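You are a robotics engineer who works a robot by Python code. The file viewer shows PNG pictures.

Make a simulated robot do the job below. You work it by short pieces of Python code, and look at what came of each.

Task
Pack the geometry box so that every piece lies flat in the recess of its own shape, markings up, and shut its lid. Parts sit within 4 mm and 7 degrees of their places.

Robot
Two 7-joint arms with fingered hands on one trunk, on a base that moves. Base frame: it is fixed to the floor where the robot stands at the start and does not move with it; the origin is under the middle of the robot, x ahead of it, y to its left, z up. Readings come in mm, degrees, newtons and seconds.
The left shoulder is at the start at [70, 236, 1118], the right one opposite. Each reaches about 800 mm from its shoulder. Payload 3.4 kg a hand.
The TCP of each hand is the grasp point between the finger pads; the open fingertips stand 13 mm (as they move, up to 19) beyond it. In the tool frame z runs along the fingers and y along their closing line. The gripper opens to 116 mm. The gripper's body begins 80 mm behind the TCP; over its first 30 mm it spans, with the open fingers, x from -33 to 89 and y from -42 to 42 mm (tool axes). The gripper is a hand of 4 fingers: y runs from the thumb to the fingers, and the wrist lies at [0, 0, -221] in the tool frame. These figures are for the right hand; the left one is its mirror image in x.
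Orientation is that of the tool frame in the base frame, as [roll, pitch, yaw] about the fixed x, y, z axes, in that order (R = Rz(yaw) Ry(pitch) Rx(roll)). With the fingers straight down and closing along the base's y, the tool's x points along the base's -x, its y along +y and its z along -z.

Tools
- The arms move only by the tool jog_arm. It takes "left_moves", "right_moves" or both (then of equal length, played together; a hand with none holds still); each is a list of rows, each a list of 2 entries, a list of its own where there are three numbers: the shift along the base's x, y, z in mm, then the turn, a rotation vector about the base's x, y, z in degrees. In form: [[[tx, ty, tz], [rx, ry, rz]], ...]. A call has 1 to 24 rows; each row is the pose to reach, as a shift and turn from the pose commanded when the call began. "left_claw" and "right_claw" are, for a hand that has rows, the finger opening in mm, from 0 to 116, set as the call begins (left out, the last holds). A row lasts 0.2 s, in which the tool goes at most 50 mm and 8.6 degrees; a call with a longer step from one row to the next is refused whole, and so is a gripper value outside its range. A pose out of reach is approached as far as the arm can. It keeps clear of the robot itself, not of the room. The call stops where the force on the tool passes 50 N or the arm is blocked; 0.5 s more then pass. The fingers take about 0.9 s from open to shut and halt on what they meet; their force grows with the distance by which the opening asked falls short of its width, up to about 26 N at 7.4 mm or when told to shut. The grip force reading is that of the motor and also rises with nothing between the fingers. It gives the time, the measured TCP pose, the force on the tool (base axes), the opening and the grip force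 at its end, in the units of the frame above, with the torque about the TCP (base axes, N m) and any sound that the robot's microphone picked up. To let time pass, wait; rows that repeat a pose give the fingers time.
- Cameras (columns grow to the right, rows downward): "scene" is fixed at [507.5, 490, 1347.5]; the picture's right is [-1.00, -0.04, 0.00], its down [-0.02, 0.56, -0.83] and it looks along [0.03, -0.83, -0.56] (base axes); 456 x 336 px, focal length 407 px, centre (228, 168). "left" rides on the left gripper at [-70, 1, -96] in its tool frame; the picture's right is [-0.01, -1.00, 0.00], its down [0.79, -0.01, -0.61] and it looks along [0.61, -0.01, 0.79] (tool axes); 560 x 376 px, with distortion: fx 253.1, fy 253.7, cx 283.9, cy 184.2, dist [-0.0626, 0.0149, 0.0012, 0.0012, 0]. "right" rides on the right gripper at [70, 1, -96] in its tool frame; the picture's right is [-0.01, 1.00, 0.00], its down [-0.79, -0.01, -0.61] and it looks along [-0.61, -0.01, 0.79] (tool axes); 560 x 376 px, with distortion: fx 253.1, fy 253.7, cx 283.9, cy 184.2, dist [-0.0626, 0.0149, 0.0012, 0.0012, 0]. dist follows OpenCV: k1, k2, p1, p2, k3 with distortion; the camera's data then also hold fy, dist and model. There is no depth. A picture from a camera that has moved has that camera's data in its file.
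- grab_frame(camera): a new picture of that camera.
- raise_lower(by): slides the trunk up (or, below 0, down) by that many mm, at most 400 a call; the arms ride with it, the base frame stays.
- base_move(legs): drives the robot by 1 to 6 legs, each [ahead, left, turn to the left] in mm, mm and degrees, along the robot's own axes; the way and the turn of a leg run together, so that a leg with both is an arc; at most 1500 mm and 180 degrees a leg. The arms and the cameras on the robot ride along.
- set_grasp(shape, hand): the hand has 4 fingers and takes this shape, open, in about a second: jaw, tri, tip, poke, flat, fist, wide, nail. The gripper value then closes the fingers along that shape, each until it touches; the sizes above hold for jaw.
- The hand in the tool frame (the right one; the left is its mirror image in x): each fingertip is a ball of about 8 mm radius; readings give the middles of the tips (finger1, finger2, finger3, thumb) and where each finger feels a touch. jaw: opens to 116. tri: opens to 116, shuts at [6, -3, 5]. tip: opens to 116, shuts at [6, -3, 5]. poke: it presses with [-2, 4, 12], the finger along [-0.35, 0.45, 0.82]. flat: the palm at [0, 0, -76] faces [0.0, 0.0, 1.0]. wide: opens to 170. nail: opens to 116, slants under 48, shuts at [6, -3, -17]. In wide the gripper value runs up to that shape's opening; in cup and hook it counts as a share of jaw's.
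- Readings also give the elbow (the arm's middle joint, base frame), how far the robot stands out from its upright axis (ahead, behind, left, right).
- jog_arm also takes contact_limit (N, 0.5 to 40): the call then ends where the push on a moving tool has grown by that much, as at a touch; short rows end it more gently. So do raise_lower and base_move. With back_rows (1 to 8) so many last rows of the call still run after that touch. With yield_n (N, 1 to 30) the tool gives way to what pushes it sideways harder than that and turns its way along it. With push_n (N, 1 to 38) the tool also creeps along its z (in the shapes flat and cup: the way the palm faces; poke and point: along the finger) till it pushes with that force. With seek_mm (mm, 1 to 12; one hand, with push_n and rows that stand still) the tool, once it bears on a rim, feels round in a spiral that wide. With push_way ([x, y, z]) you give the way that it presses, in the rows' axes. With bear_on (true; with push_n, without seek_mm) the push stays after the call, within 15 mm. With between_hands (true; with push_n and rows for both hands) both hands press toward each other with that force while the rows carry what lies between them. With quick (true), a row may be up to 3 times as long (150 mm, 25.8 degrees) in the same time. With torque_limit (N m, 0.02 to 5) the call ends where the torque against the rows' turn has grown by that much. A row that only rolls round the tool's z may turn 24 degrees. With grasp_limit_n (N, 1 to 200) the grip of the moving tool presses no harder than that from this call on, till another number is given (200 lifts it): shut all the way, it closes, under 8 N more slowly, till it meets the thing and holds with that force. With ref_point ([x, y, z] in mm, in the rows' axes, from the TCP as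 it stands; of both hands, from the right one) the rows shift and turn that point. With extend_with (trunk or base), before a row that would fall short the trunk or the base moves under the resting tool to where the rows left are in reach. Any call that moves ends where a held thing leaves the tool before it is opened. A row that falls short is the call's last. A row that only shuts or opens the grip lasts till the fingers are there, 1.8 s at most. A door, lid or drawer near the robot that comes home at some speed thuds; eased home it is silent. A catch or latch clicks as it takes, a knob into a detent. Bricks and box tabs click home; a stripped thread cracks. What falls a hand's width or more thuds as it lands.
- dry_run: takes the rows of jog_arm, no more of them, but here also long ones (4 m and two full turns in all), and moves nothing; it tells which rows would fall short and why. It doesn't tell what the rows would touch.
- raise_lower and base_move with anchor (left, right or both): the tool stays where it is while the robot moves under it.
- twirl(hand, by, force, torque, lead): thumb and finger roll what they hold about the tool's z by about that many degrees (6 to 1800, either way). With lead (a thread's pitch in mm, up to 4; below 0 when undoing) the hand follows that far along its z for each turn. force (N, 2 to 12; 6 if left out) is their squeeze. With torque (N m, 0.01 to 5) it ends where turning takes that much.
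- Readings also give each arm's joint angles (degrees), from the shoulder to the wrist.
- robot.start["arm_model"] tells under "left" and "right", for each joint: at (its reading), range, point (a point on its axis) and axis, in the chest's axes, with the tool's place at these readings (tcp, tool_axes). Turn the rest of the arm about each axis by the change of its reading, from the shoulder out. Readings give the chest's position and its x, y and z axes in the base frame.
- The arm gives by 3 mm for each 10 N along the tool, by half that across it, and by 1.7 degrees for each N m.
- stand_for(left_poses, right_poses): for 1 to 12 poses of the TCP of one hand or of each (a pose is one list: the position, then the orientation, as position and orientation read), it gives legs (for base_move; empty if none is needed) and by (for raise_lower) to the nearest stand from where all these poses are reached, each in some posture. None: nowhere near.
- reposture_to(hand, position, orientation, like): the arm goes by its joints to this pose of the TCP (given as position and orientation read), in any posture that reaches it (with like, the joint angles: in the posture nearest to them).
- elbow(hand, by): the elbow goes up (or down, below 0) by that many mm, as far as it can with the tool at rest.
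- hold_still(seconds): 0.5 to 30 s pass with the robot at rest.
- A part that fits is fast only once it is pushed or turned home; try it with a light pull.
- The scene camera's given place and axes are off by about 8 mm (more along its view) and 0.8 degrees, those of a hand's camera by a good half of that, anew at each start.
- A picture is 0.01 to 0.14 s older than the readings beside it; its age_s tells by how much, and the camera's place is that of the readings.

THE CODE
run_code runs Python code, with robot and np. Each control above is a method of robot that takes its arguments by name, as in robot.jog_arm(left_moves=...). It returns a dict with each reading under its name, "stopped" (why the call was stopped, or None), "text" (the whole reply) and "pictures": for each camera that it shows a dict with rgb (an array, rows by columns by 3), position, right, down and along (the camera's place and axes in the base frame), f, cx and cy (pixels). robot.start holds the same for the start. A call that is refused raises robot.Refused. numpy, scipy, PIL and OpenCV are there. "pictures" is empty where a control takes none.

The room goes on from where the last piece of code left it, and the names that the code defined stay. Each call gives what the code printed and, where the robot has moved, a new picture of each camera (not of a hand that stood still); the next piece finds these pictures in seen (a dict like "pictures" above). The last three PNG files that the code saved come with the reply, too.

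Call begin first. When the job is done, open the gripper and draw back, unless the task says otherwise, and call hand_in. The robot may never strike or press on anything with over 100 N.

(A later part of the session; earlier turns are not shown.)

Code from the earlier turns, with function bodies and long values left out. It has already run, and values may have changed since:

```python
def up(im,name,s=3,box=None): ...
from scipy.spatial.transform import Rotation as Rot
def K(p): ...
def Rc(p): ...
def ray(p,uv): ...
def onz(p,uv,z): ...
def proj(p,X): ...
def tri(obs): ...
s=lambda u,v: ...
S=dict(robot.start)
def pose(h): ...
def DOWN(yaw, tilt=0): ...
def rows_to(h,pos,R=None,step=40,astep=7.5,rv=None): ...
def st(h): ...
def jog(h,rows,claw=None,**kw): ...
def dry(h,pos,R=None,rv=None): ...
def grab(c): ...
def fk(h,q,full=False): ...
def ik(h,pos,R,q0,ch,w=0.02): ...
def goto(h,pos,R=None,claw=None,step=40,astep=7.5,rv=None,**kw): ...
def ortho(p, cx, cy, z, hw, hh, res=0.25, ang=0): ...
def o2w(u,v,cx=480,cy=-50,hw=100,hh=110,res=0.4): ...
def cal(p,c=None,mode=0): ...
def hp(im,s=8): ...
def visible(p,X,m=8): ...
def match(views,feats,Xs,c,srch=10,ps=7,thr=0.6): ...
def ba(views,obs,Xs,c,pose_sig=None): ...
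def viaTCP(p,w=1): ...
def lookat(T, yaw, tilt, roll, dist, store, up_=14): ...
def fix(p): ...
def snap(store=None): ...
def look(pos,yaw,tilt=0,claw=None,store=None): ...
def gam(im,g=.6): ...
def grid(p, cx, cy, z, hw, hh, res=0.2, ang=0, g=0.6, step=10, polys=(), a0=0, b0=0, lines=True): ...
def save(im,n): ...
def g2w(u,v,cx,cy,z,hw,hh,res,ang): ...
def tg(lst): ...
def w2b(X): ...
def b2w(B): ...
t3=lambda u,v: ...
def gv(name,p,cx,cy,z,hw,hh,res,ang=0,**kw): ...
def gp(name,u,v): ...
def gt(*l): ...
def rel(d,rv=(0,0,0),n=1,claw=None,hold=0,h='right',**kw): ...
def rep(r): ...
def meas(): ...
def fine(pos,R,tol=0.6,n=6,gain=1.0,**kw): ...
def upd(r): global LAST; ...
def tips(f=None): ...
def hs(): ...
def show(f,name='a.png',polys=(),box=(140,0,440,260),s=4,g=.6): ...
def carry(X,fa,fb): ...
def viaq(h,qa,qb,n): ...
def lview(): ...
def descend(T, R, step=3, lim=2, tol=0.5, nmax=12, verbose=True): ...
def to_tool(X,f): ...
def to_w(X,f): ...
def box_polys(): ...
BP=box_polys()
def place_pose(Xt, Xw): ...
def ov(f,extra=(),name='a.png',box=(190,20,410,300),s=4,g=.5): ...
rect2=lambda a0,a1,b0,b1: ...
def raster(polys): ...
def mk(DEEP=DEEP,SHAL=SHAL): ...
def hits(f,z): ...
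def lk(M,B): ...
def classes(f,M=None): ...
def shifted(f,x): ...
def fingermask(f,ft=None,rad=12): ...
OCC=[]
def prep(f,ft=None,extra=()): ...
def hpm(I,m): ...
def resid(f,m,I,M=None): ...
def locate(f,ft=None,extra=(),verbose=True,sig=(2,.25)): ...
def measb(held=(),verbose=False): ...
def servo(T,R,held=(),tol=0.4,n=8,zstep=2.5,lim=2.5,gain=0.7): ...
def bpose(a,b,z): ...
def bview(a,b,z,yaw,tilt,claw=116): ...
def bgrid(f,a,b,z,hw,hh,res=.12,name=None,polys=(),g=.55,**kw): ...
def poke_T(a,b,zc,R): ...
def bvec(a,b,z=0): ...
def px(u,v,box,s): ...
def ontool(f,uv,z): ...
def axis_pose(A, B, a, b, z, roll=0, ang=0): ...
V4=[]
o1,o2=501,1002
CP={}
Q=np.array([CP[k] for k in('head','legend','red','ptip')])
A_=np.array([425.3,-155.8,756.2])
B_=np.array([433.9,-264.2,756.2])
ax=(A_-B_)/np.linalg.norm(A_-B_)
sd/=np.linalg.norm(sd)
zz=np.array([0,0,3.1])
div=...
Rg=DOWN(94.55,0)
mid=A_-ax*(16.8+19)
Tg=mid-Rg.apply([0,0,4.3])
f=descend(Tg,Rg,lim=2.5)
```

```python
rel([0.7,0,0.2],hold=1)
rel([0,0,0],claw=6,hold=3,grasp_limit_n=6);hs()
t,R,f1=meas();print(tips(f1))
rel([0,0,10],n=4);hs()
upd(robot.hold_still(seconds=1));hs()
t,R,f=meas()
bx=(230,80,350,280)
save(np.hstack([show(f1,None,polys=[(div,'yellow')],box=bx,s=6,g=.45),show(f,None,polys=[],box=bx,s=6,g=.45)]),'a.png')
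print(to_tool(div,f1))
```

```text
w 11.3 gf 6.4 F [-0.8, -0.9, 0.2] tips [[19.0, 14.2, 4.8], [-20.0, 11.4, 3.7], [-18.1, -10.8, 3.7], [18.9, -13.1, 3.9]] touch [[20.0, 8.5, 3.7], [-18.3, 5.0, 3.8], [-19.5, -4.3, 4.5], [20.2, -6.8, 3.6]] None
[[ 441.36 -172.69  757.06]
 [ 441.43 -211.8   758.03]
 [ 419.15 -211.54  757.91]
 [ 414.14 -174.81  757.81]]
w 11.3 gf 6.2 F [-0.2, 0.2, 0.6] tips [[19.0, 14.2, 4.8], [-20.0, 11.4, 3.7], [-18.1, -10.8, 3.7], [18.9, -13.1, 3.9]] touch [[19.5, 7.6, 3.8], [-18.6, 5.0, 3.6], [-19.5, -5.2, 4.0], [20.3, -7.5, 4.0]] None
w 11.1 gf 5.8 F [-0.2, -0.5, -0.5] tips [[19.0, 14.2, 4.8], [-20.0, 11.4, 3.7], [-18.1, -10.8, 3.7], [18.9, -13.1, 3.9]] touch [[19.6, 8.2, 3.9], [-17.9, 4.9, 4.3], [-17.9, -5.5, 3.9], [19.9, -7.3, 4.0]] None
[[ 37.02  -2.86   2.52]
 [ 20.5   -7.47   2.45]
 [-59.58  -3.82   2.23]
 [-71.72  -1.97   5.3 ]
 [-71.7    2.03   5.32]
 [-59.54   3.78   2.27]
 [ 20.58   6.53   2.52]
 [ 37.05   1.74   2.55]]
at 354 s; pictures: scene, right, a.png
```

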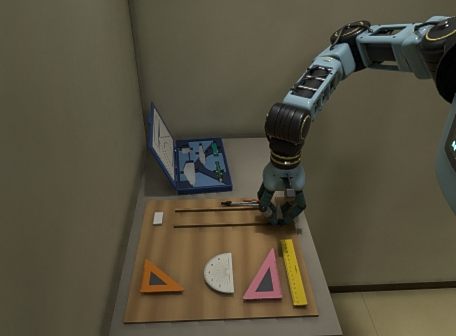

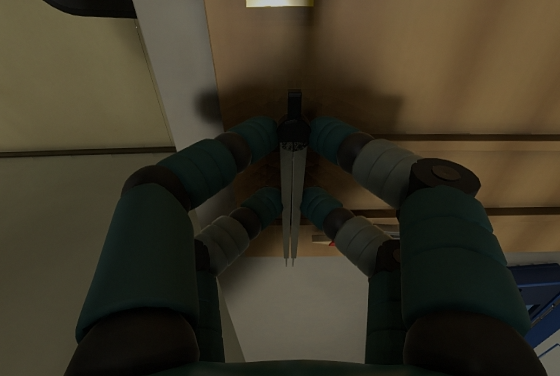

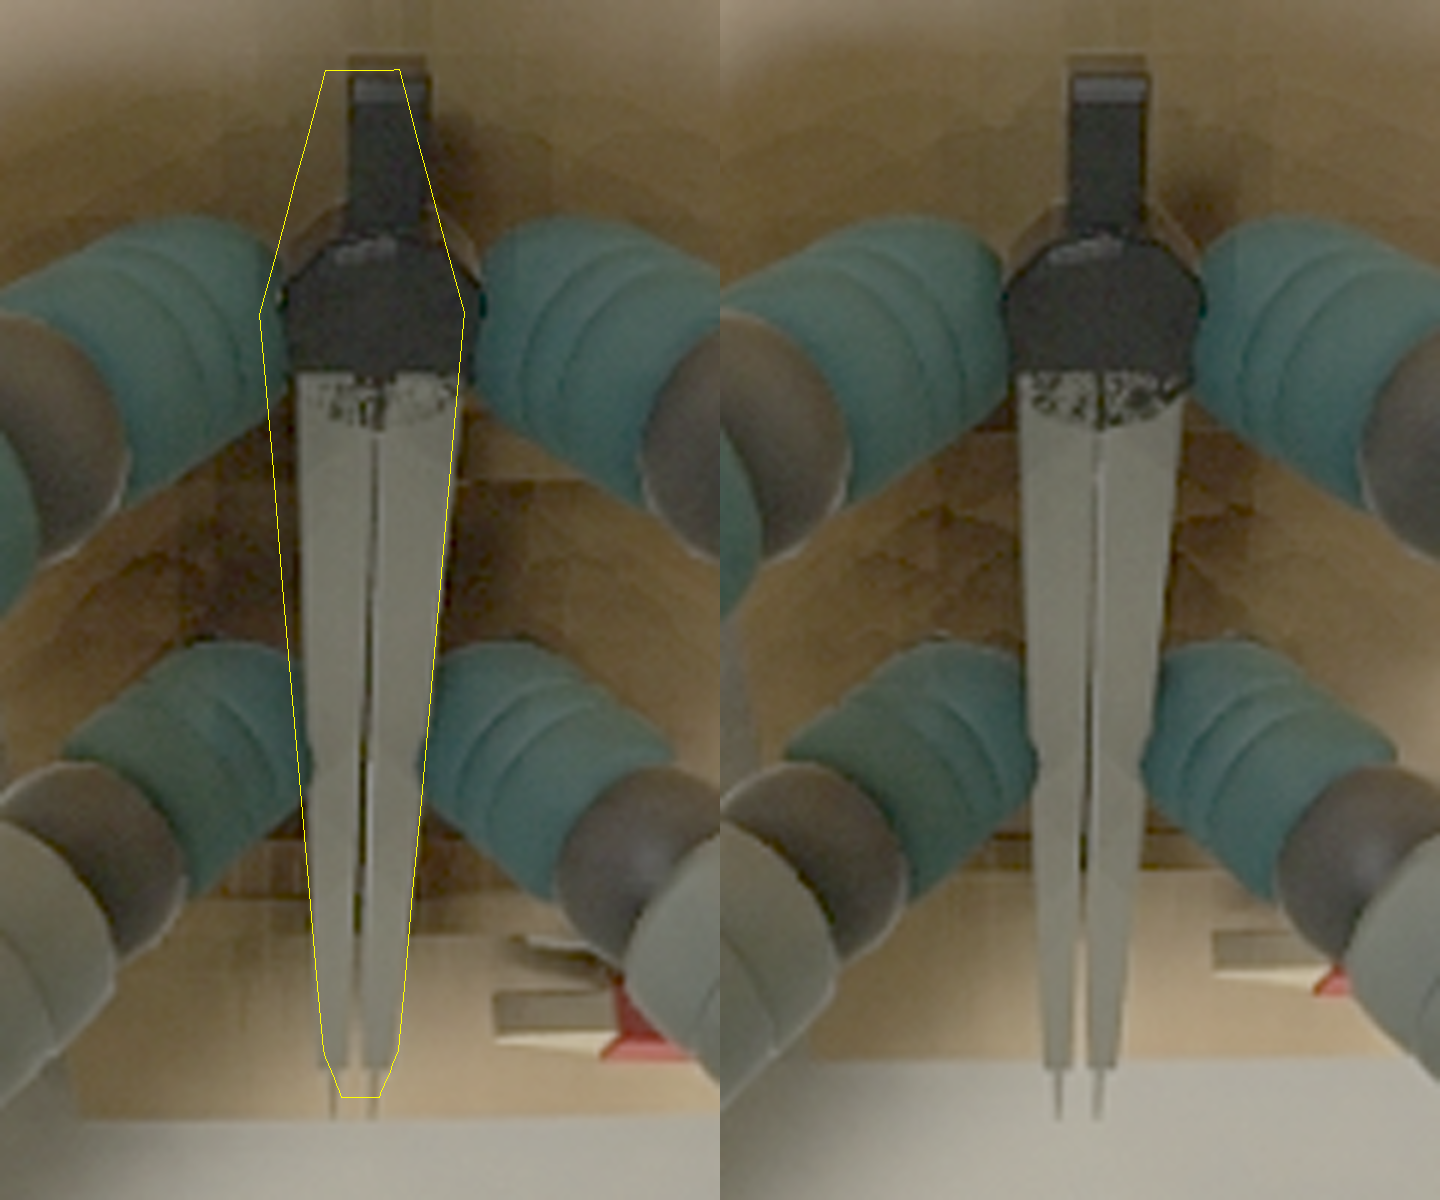

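```python
for n,u,v,zs in [('handle',1110-720,76,(1.5,2.5,3.5)),('head c',1104-720,335,(1,2)),('leg end',1081-720,1068,(0,1,2)),('needle',1078-720,1120,(2,3,4,5))]:
    for z in zs: print(n,ontool(f,px(u,v,bx,6),z))
```

```text
handle [37.    1.15  1.5 ]
handle [36.69  1.18  2.5 ]
handle [36.38  1.21  3.5 ]
head c [19.62  1.02  1.  ]
head c [19.13  1.06  2.  ]
leg end [-59.41  -0.05   0.  ]
leg end [-60.76  -0.03   1.  ]
leg end [-62.11  -0.01   2.  ]
needle [-70.99  -0.27   2.  ]
needle [-72.43  -0.25   3.  ]
needle [-73.88  -0.23   4.  ]
needle [-75.32  -0.21   5.  ]
at 354 s; pictures: none, as the robot has not moved
```

```python
At=np.array([36.8,1.15,3.7]);Bt=np.array([-71.5,-.26,2.7]);ex=(At-Bt)/np.linalg.norm(At-Bt);ey=np.array([0,1,0.]);ez=np.array([0,0,-3.])
div_t=np.array([At+ey*2.3+ez*.7,At-ex*17+ey*7+ez,At-ex*96.6+ey*3.8+ez,Bt+ey*2,Bt-ey*2,At-ex*96.6-ey*3.8+ez,At-ex*17-ey*7+ez,At-ey*2.3+ez*.7])
Tp,Rp=axis_pose(At,Bt,-0.3,6.8-54.15,767);print(Tp,Rp.as_euler('xyz',degrees=True))
rel([0,0,35],n=3)
goto('right',Tp+[0,0,35],Rp,step=25,astep=4);hs()
goto('right',Tp+[0,0,10],Rp,step=8)
f=servo(Tp,Rp,[div_t],zstep=4,tol=.35);hs();print(w2b(to_w(div_t,f)),w2b(tips(f)))
ov(f,[(to_w(div_t,f),'yellow')],box=(190,30,410,300));
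```

```text
[ 619.97 -442.79  770.36] [179.99  -0.53 100.2 ]
w 11.1 gf 6.0 F [0.3, 1.0, -0.6] tips [[19.5, 12.9, 3.4], [-20.0, 11.4, 3.7], [-18.1, -10.8, 3.7], [18.9, -13.1, 3.9]] touch [[19.4, 7.8, 4.1], [-18.5, 5.0, 3.8], [-18.2, -4.8, 3.8], [20.4, -6.5, 3.4]] None
  err [-1.11  3.63  9.58] [0.1  0.02 0.  ]
  err [-1.44  1.29  5.75] [ 0.13 -0.04  0.08]
  err [-0.28  0.62  0.89] [-0.36  0.06 -0.02]
  err [-0.34  0.46  0.52] [-0.37  0.06 -0.01]
  err [-0.19  0.4   0.08] [0.11 0.16 0.09]
  err [ 0.02 -0.3  -0.26] [ 0.17 -0.34  0.07]
w 11.1 gf 5.5 F [0.3, -0.7, -0.1] tips [[19.5, 12.9, 3.4], [-20.0, 11.4, 3.7], [-18.1, -10.8, 3.7], [18.9, -13.1, 3.9]] touch [[20.4, 9.1, 5.1], [-17.7, 4.9, 3.8], [-17.4, -4.5, 4.2], [19.6, -7.2, 4.3]] None
[[   1.93    6.53  768.94]
 [   6.65  -10.41  769.83]
 [   3.55  -90.06  769.65]
 [   1.78 -101.77  766.62]
 [  -2.22 -101.82  766.59]
 [  -4.05  -90.17  769.6 ]
 [  -7.35  -10.61  769.74]
 [  -2.67    6.46  768.91]] [[ 11.64 -10.61 767.01]
 [ 10.71 -50.13 766.26]
 [-11.52 -48.54 766.13]
 [-14.34 -11.58 766.33]]
at 364 s; pictures: scene, right, a.png
```

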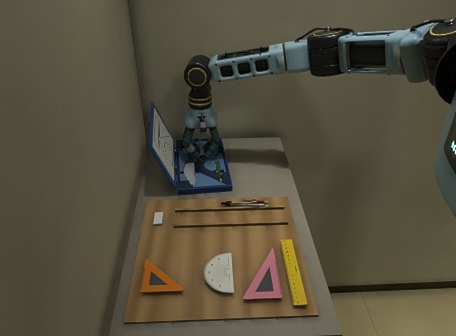

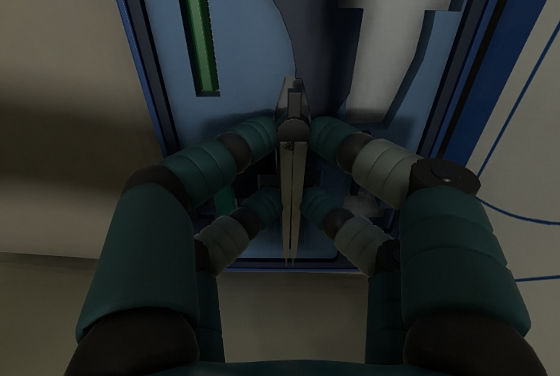

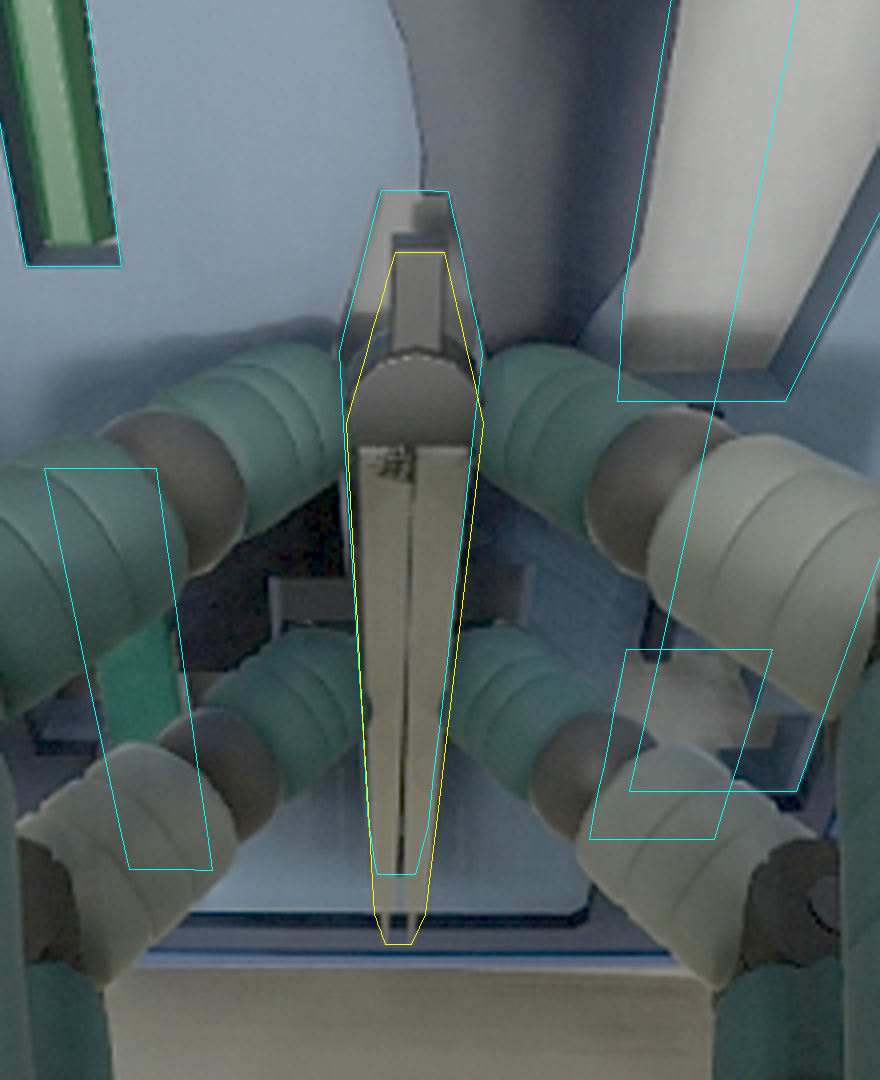

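```python
rel([0,0,0],claw=21,hold=2);hs()
rel([0,0,30],n=3)
fb=measb()
fa=bview(-10,-35,810,189.5,-8)
pl_=[(BP['divider'],'cyan')]
save(np.vstack([bgrid(fa,0,-47,752.3,62,18,.08,polys=pl_),bgrid(fb,0,-47,752.3,62,18,.08,polys=pl_)]),'a.png')
```

```text
w 21.6 gf 0.0 F [1.8, 0.1, 0.9] tips [[18.8, 19.3, 3.9], [-19.9, 18.9, 3.6], [-19.4, -17.3, 4.2], [18.6, -18.3, 3.8]] touch [None, None, [-23.1, -18.5, 13.0], None] None
at 370 s; pictures: scene, right, a.png
```

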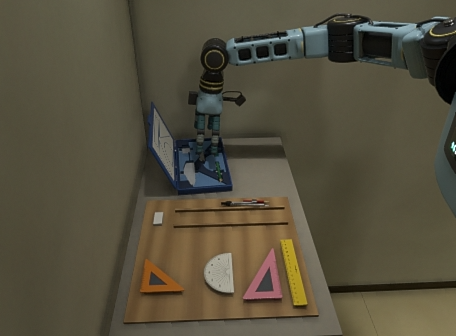

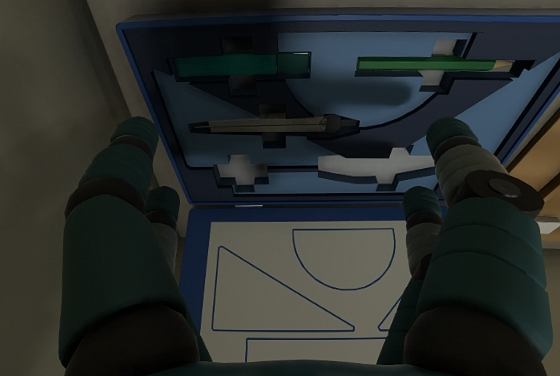

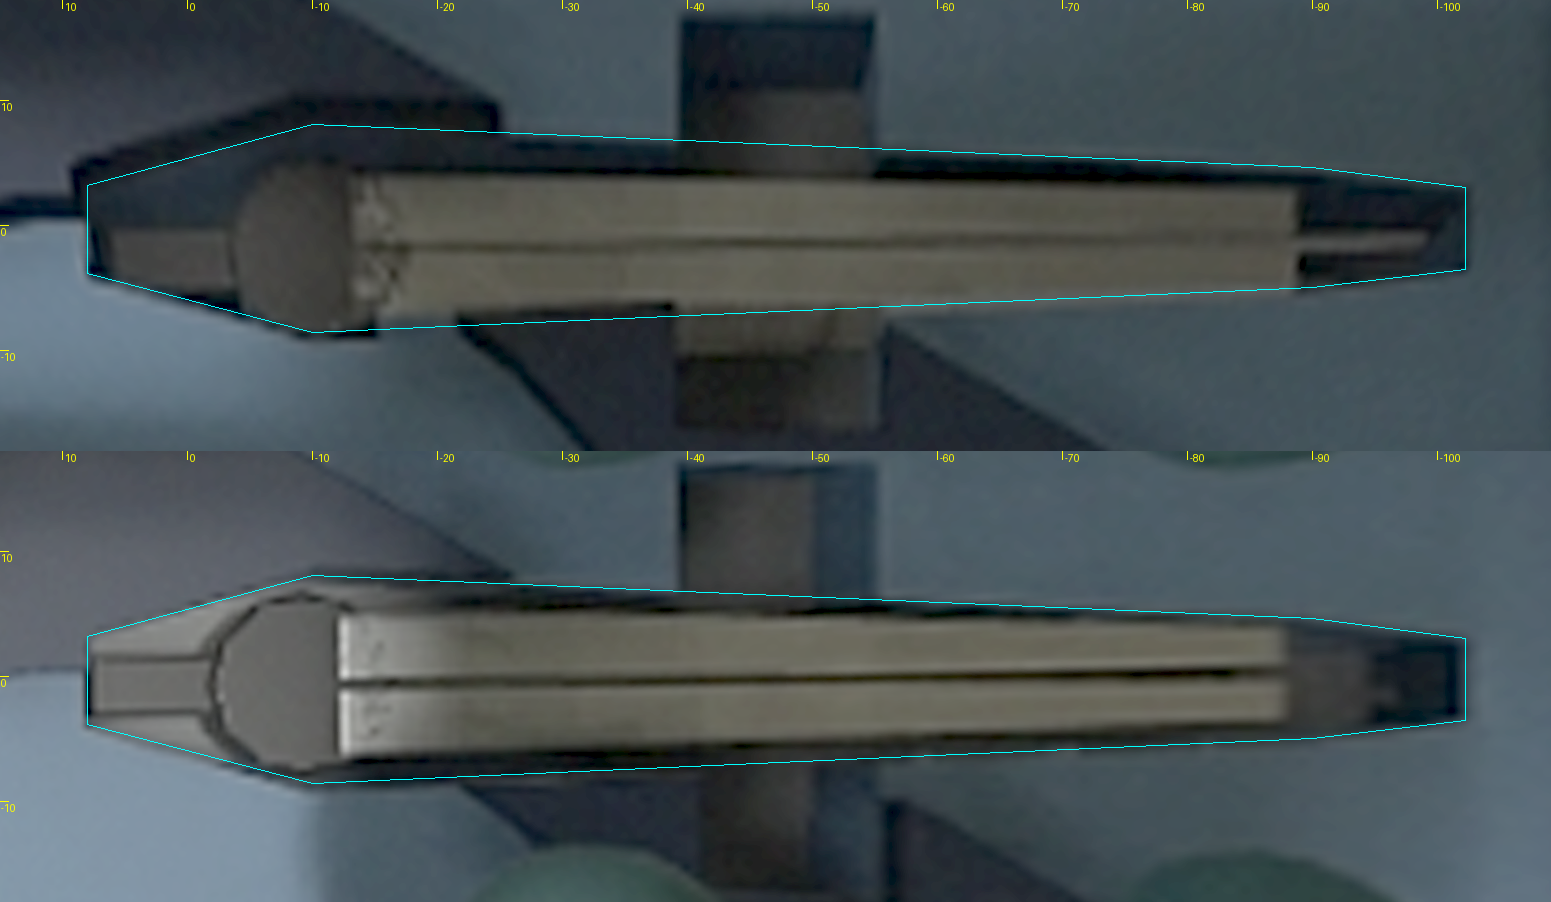

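```python
OCC.append(b2w([[2,5,750],[5,-10,750],[2,-100,750],[-2,-100,750],[-5,-10,750],[-2,5,750]]))
comp=np.array([[558.8,-245.8,753.6],[541,-240.4,757.2],[459.1,-233.7,760.3],[446.9,-233.1,759.1],[446.5,-251,756.5],[475.9,-260.8,753.6],[487,-261.3,753.1],[506.9,-260,752.2],[541,-253.8,752.8],[558.8,-250.2,752.2]])
Rg=Rot.from_euler('x',10,degrees=True)*DOWN(-5.5,-6)
mid=np.array([466.5,-245.4,758.7]);Tg=mid-Rg.apply([19,0,4.4]);print(Tg,Rg.as_euler('xyz',degrees=True))
goto('right',[520,-280,830],DOWN(120,0))
goto('right',[470,-250,820],DOWN(50,0),26)
dry('right',Tg+[0,0,30],Rg)
goto('right',Tg+[0,0,30],Rg);print(S['right_joint angles'],S['stands out'])
goto('right',Tg+[0,0,13],Rg,step=6)
f=fine(Tg+[0,0,13],Rg,gain=.8)
show(f,'a.png',polys=[(comp,'yellow')]+[([t],'red') for t in tips(f)]+[([t-[0,0,13]],'cyan') for t in tips(f)],box=(170,0,410,230),s=4);
```

```text
[ 448.15 -244.76  765.27] [-169.97    6.86   -4.37]
every row is in reach
right fingertips at the last pose, as now bent (base frame): [[464.0, -266.0, 786.0], [427.0, -263.0, 790.0], [431.0, -223.0, 797.0], [468.0, -225.0, 794.0]]
[52.4, 78.1, -71.3, 118.6, 86.8, -75.7, 132.9] [469.0, 263.0, 532.0, 566.0]
fine 3 err [-0.51 -0.01  0.28] [ 0.28 -0.17  0.19] F [-0.6, -0.3, -0.7]
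at 380 s; pictures: scene, right, a.png
```

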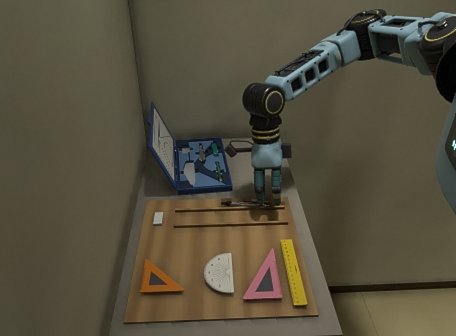

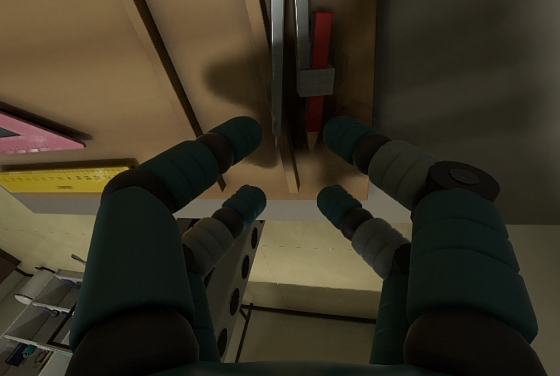

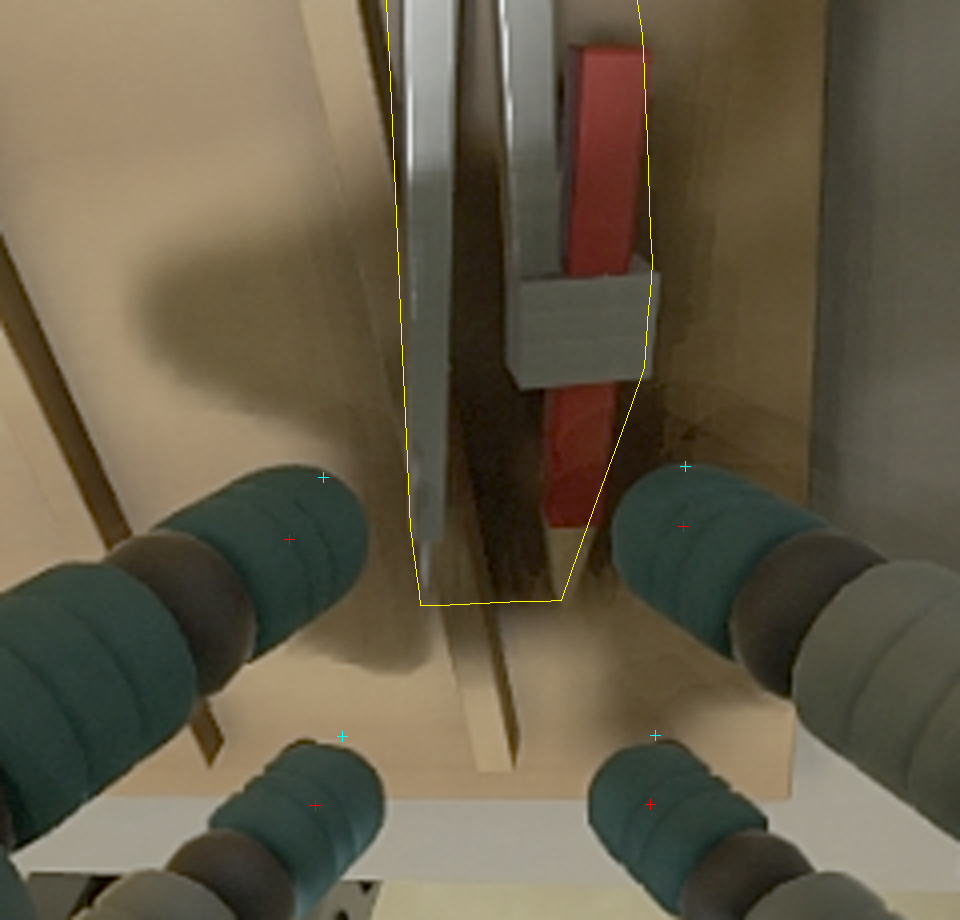

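```python
Tg=Tg+[-0.8,-0.9,0]
f=descend(Tg-[0,0,1.5],Rg,lim=2.5);print(tips(f));hs()
show(f,'a.png',polys=[(comp,'yellow')]+[([t],'red') for t in tips(f)],box=(170,0,410,230),s=4);
```

```text
descend 4 err [-0.44 -0.42  2.48] stopped in row 2 (right hand): the force on the tool changed by as much as was asked; the commanded pose now lies on the row's line, as far along as the tool got [-0.2, 0.1, 2.3] [[23.0, 21.8, 14.3], None, None, None]
[[ 463.59 -267.69  756.75]
 [ 425.09 -264.73  759.77]
 [ 429.91 -222.73  767.62]
 [ 467.33 -226.77  763.9 ]]
w 26.5 gf 0.0 F [-0.2, 0.1, 2.3] tips [[19.4, 21.1, 3.7], [-19.3, 21.6, 5.2], [-18.9, -21.4, 4.6], [18.9, -20.6, 3.7]] touch [[23.0, 21.8, 14.3], None, None, None] stopped in row 2 (right hand): the force on the tool changed by as much as was asked; the commanded pose now lies on the row's line, as far along as the tool got
at 384 s; pictures: scene, right, left, a.png
```

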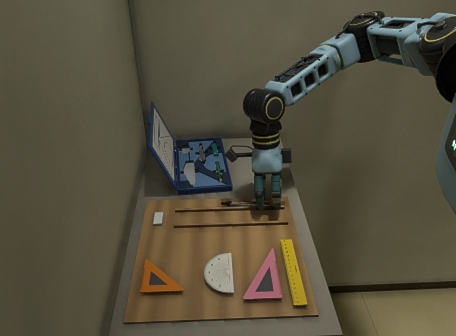

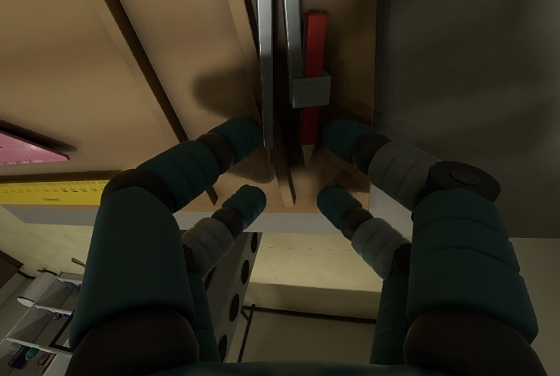

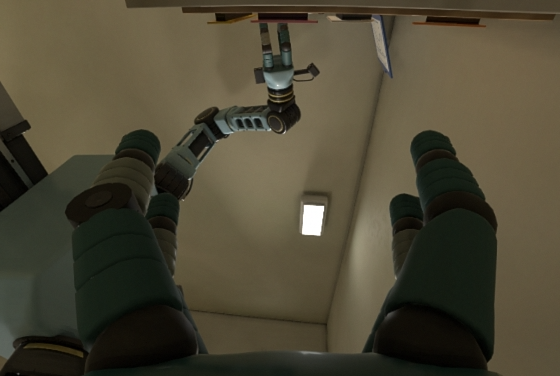

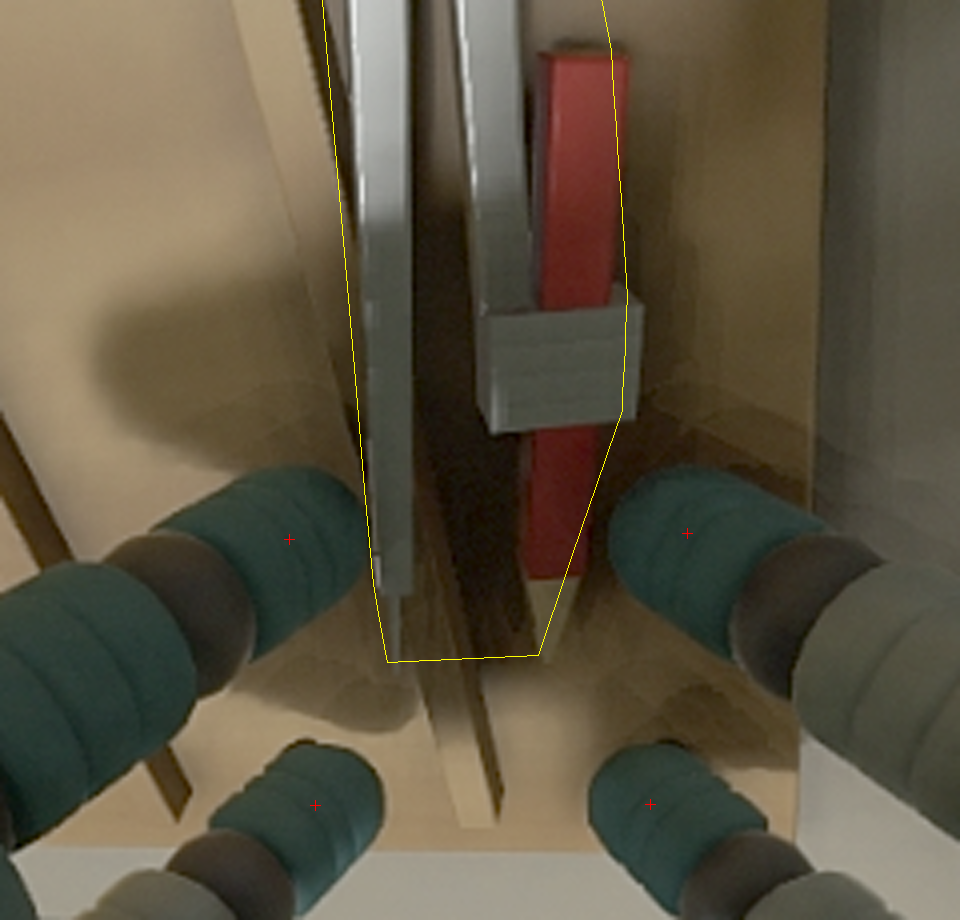

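```python
rp=(f['R'].apply([19.4,21.1,3.7])).tolist()
jog('right',[[[0,0,-0.1*i],[-1.0*i,0,0]] for i in range(1,5)]+[[[0,0,-.4],[-4,0,0]]],ref_point=rp,contact_limit=4);hs()
t,R,f0=meas();print(tips(f0))
rel([0,0,0],claw=14,hold=4,grasp_limit_n=6,push_n=3);hs()
t,R,f1=meas();print(tips(f1))
rel([0,0,8],n=4);hs()
upd(robot.hold_still(seconds=1));hs()
t,R,f=meas()
bx=(210,0,380,200)
save(np.hstack([show(f1,None,polys=[(comp,'yellow')],box=bx,s=5,g=.5),show(f,None,polys=[],box=bx,s=5,g=.5)]),'a.png')
```

```text
w 26.7 gf 0.0 F [-0.5, -0.5, 0.3] tips [[19.2, 22.3, 5.8], [-19.3, 21.6, 5.2], [-18.9, -21.4, 4.6], [18.9, -20.6, 3.7]] touch [[22.6, 23.7, 14.2], None, None, None] None
[[ 462.35 -268.21  754.37]
 [ 424.37 -264.23  759.34]
 [ 429.09 -221.78  764.42]
 [ 466.52 -225.98  761.  ]]
w 17.4 gf 6.1 F [0.3, -0.5, 3.6] tips [[19.1, 16.8, 4.2], [-19.6, 7.6, 1.1], [-18.7, -7.3, 1.7], [18.9, -17.3, 4.2]] touch [[20.4, 12.7, 7.7], None, None, [19.7, -11.7, 4.9]] None
[[ 463.43 -262.52  755.81]
 [ 426.35 -250.37  764.11]
 [ 428.65 -235.64  764.96]
 [ 466.62 -228.75  759.37]]
w 15.2 gf 4.8 F [0.0, -0.8, 0.5] tips [[19.2, 13.2, 3.4], [-18.3, 8.1, 1.8], [-18.7, -7.3, 1.7], [19.6, -14.4, 3.3]] touch [[19.8, 14.1, 12.2], None, None, [19.1, -7.7, 6.0]] None
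w 14.7 gf 3.1 F [0.0, 0.0, -0.7] tips [[19.2, 13.2, 3.4], [-19.4, 8.7, 3.0], [-18.7, -7.3, 1.7], [19.6, -14.4, 3.3]] touch [[19.5, 12.6, 12.4], None, None, [19.2, -7.3, 6.1]] None
at 390 s; pictures: scene, right, left, a.png
```

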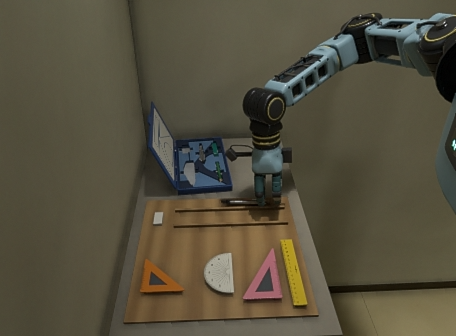

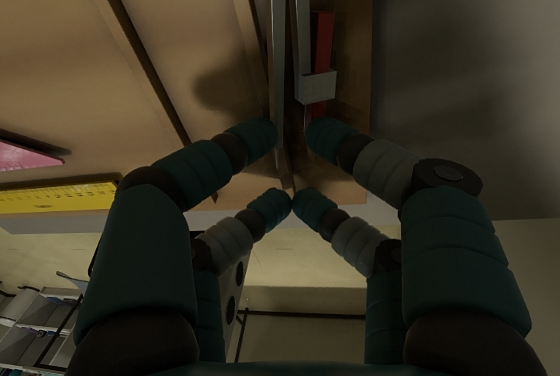

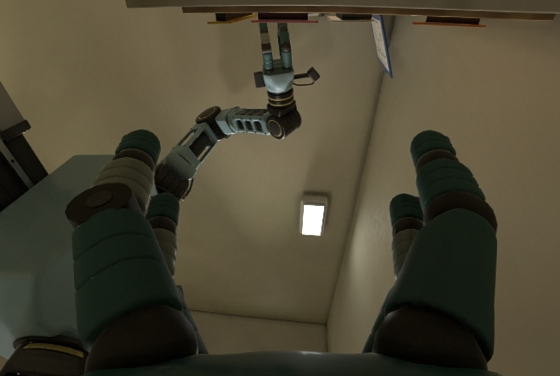

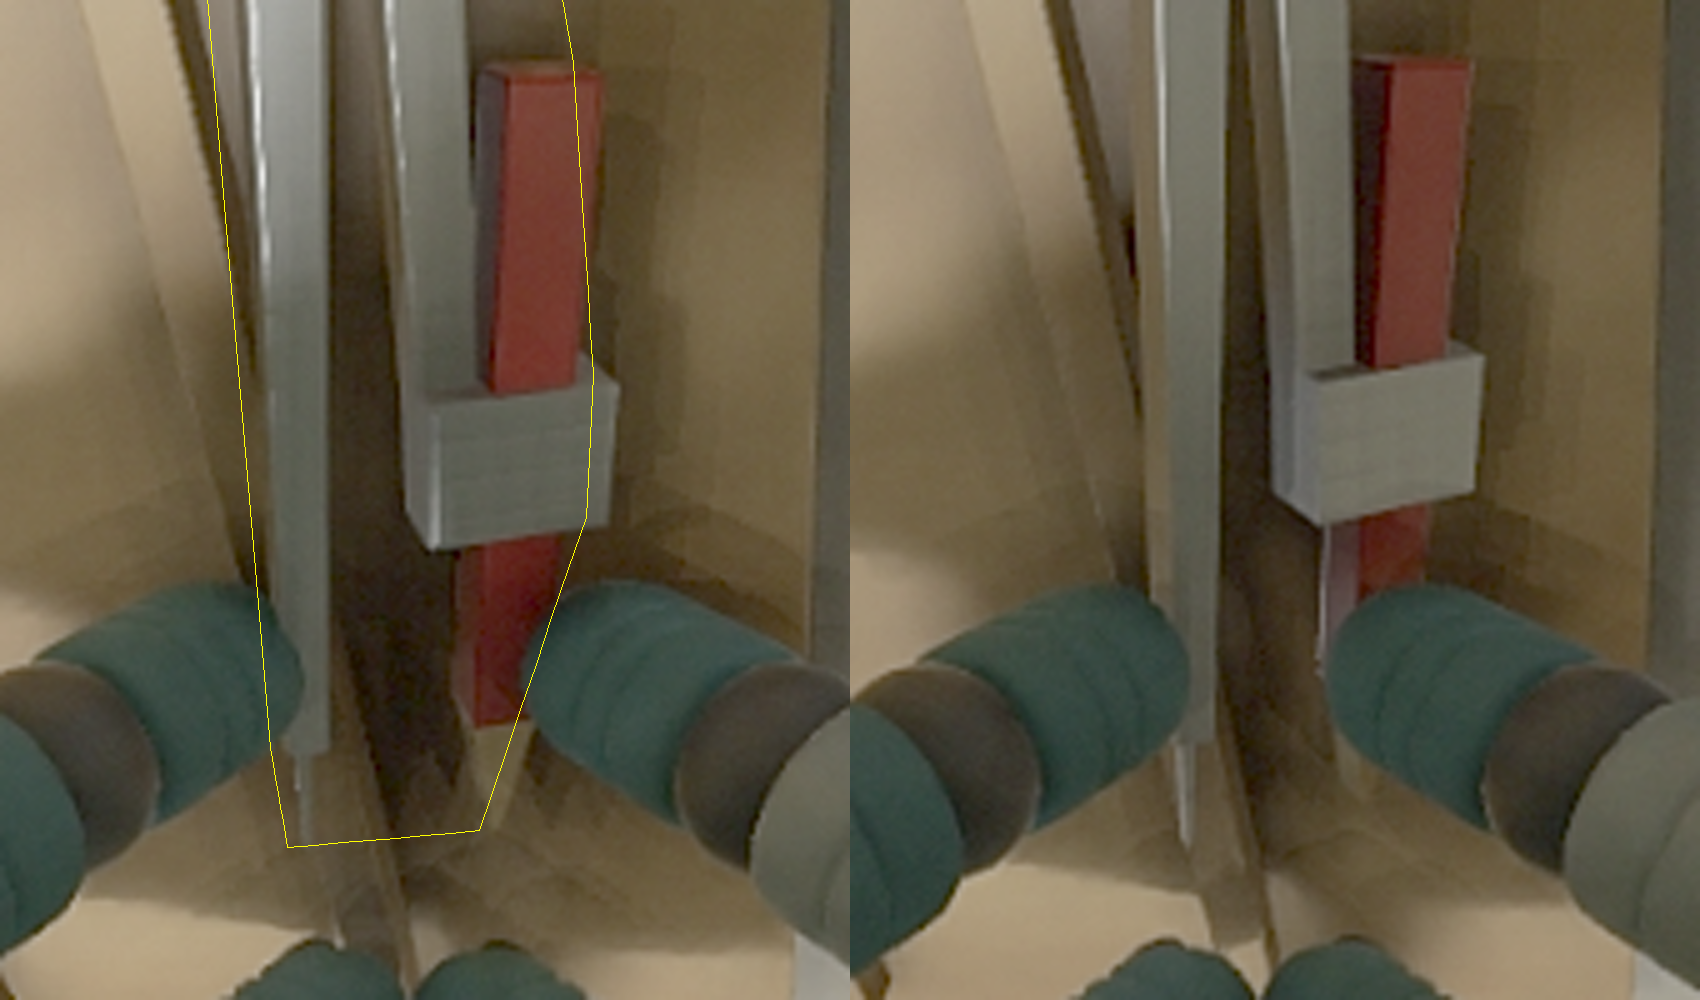

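```python
rel([0,0,-4],n=3,contact_limit=3);hs()
rel([-10,-8,0],n=6,contact_limit=3);hs()
t,R,fa=meas();print(tips(fa))
rel([-30,-1,0],n=10,contact_limit=3);hs()
t,R,f=meas();print(tips(f))
bx=(180,0,400,220)
save(np.hstack([show(fa,None,box=bx,s=4,g=.5),show(f,None,box=bx,s=4,g=.5)]),'a.png')
```

```text
w 14.7 gf 2.4 F [0.0, 0.6, 2.0] tips [[19.2, 13.4, 3.0], [-19.1, 13.9, 4.0], [-18.6, -13.7, 4.6], [19.1, -15.2, 3.8]] touch [[20.0, 11.1, 10.5], None, None, [19.2, -8.1, 7.2]] None
w 15.4 gf 1.0 F [-1.6, 1.5, 1.7] tips [[18.9, 13.3, 4.1], [-18.5, 12.3, 4.8], [-18.4, -11.8, 4.0], [19.8, -17.4, 5.0]] touch [[20.2, 10.7, 10.0], None, None, [22.8, -16.8, 12.5]] stopped in row 6 (right hand): the force on the tool changed by as much as was asked; the commanded pose now lies on the row's line, as far along as the tool got
[[ 455.57 -263.97  758.92]
 [ 418.57 -259.66  762.55]
 [ 421.13 -235.92  765.86]
 [ 459.39 -233.57  761.16]]
w 14.9 gf 1.2 F [-0.9, 1.4, 0.4] tips [[18.9, 13.3, 4.1], [-18.5, 12.3, 4.8], [-18.4, -11.8, 4.0], [18.5, -15.5, 6.0]] touch [[20.2, 11.3, 10.0], None, None, [22.7, -14.8, 11.4]] stopped in row 4 (right hand): the force on the tool changed by as much as was asked; the commanded pose now lies on the row's line, as far along as the tool got
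[[ 451.77 -263.59  759.37]
 [ 414.78 -259.31  762.99]
 [ 417.32 -235.56  766.33]
 [ 454.   -234.83  760.59]]
at 394 s; pictures: scene, right, left, a.png
```

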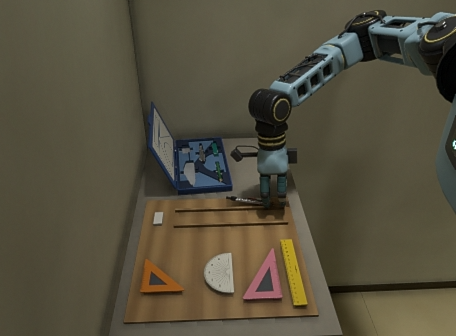

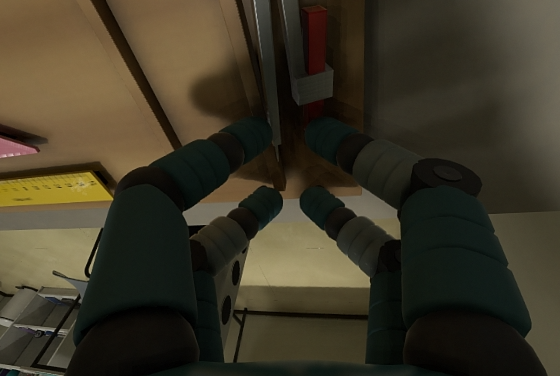

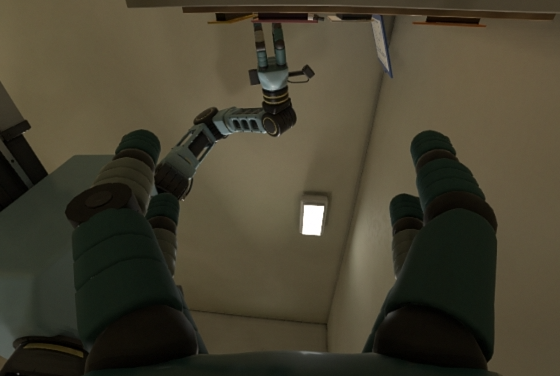

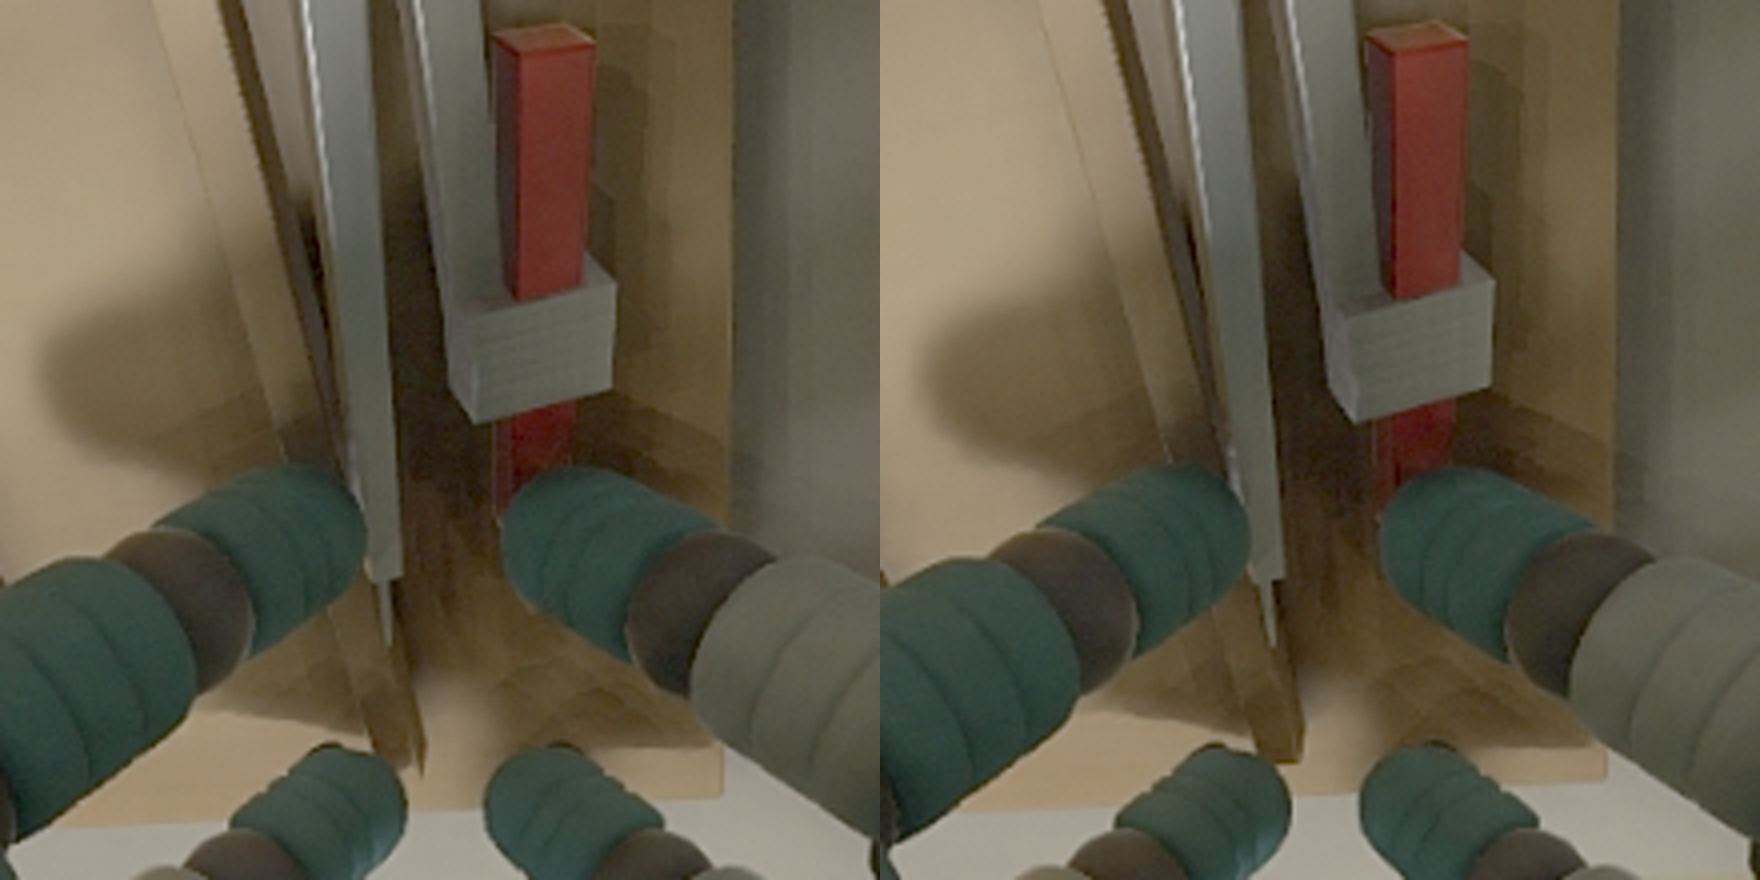

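```python
rel([0,1,0.5],hold=1)
rel([0,0,0],claw=30,hold=3);hs()
rel([0,0,30],n=4)
V5=[]
look([470,-250,795],5,8,116,V5)
look([480,-255,792],95,-12,None,V5)
look([480,-295,795],95,5,None,V5)
save(np.vstack([gv(n,p,480,-250,754,70,22,0.09,ang=-90,lines=False) for n,p in zip('DEF',V5)]),'a.png')
```

```text
w 29.3 gf 0.0 F [0.5, -0.6, 0.4] tips [[19.6, 23.0, 3.9], [-18.8, 23.2, 4.1], [-19.4, -22.3, 5.9], [18.5, -23.6, 5.5]] touch None None
[ 471.2 -249.6  795.1] [-179.5   -8.2    5.2] [49.9, 79.3, -71.1, 127.4, 66.0, -72.0, 135.2] [222.4, -458.4, 1088.7]
[ 477.6 -256.6  792.2] [179.8  11.9  94.8] [58.6, 67.2, -78.3, 120.9, 62.7, -90.0, 49.7] [273.3, -439.1, 1065.3]
[ 481.6 -292.7  794. ] [179.8  -4.8  95.1] [55.7, 79.9, -74.0, 114.7, 81.3, -73.7, 29.4] [225.2, -458.5, 1092.1]
at 405 s; pictures: scene, right, a.png
```

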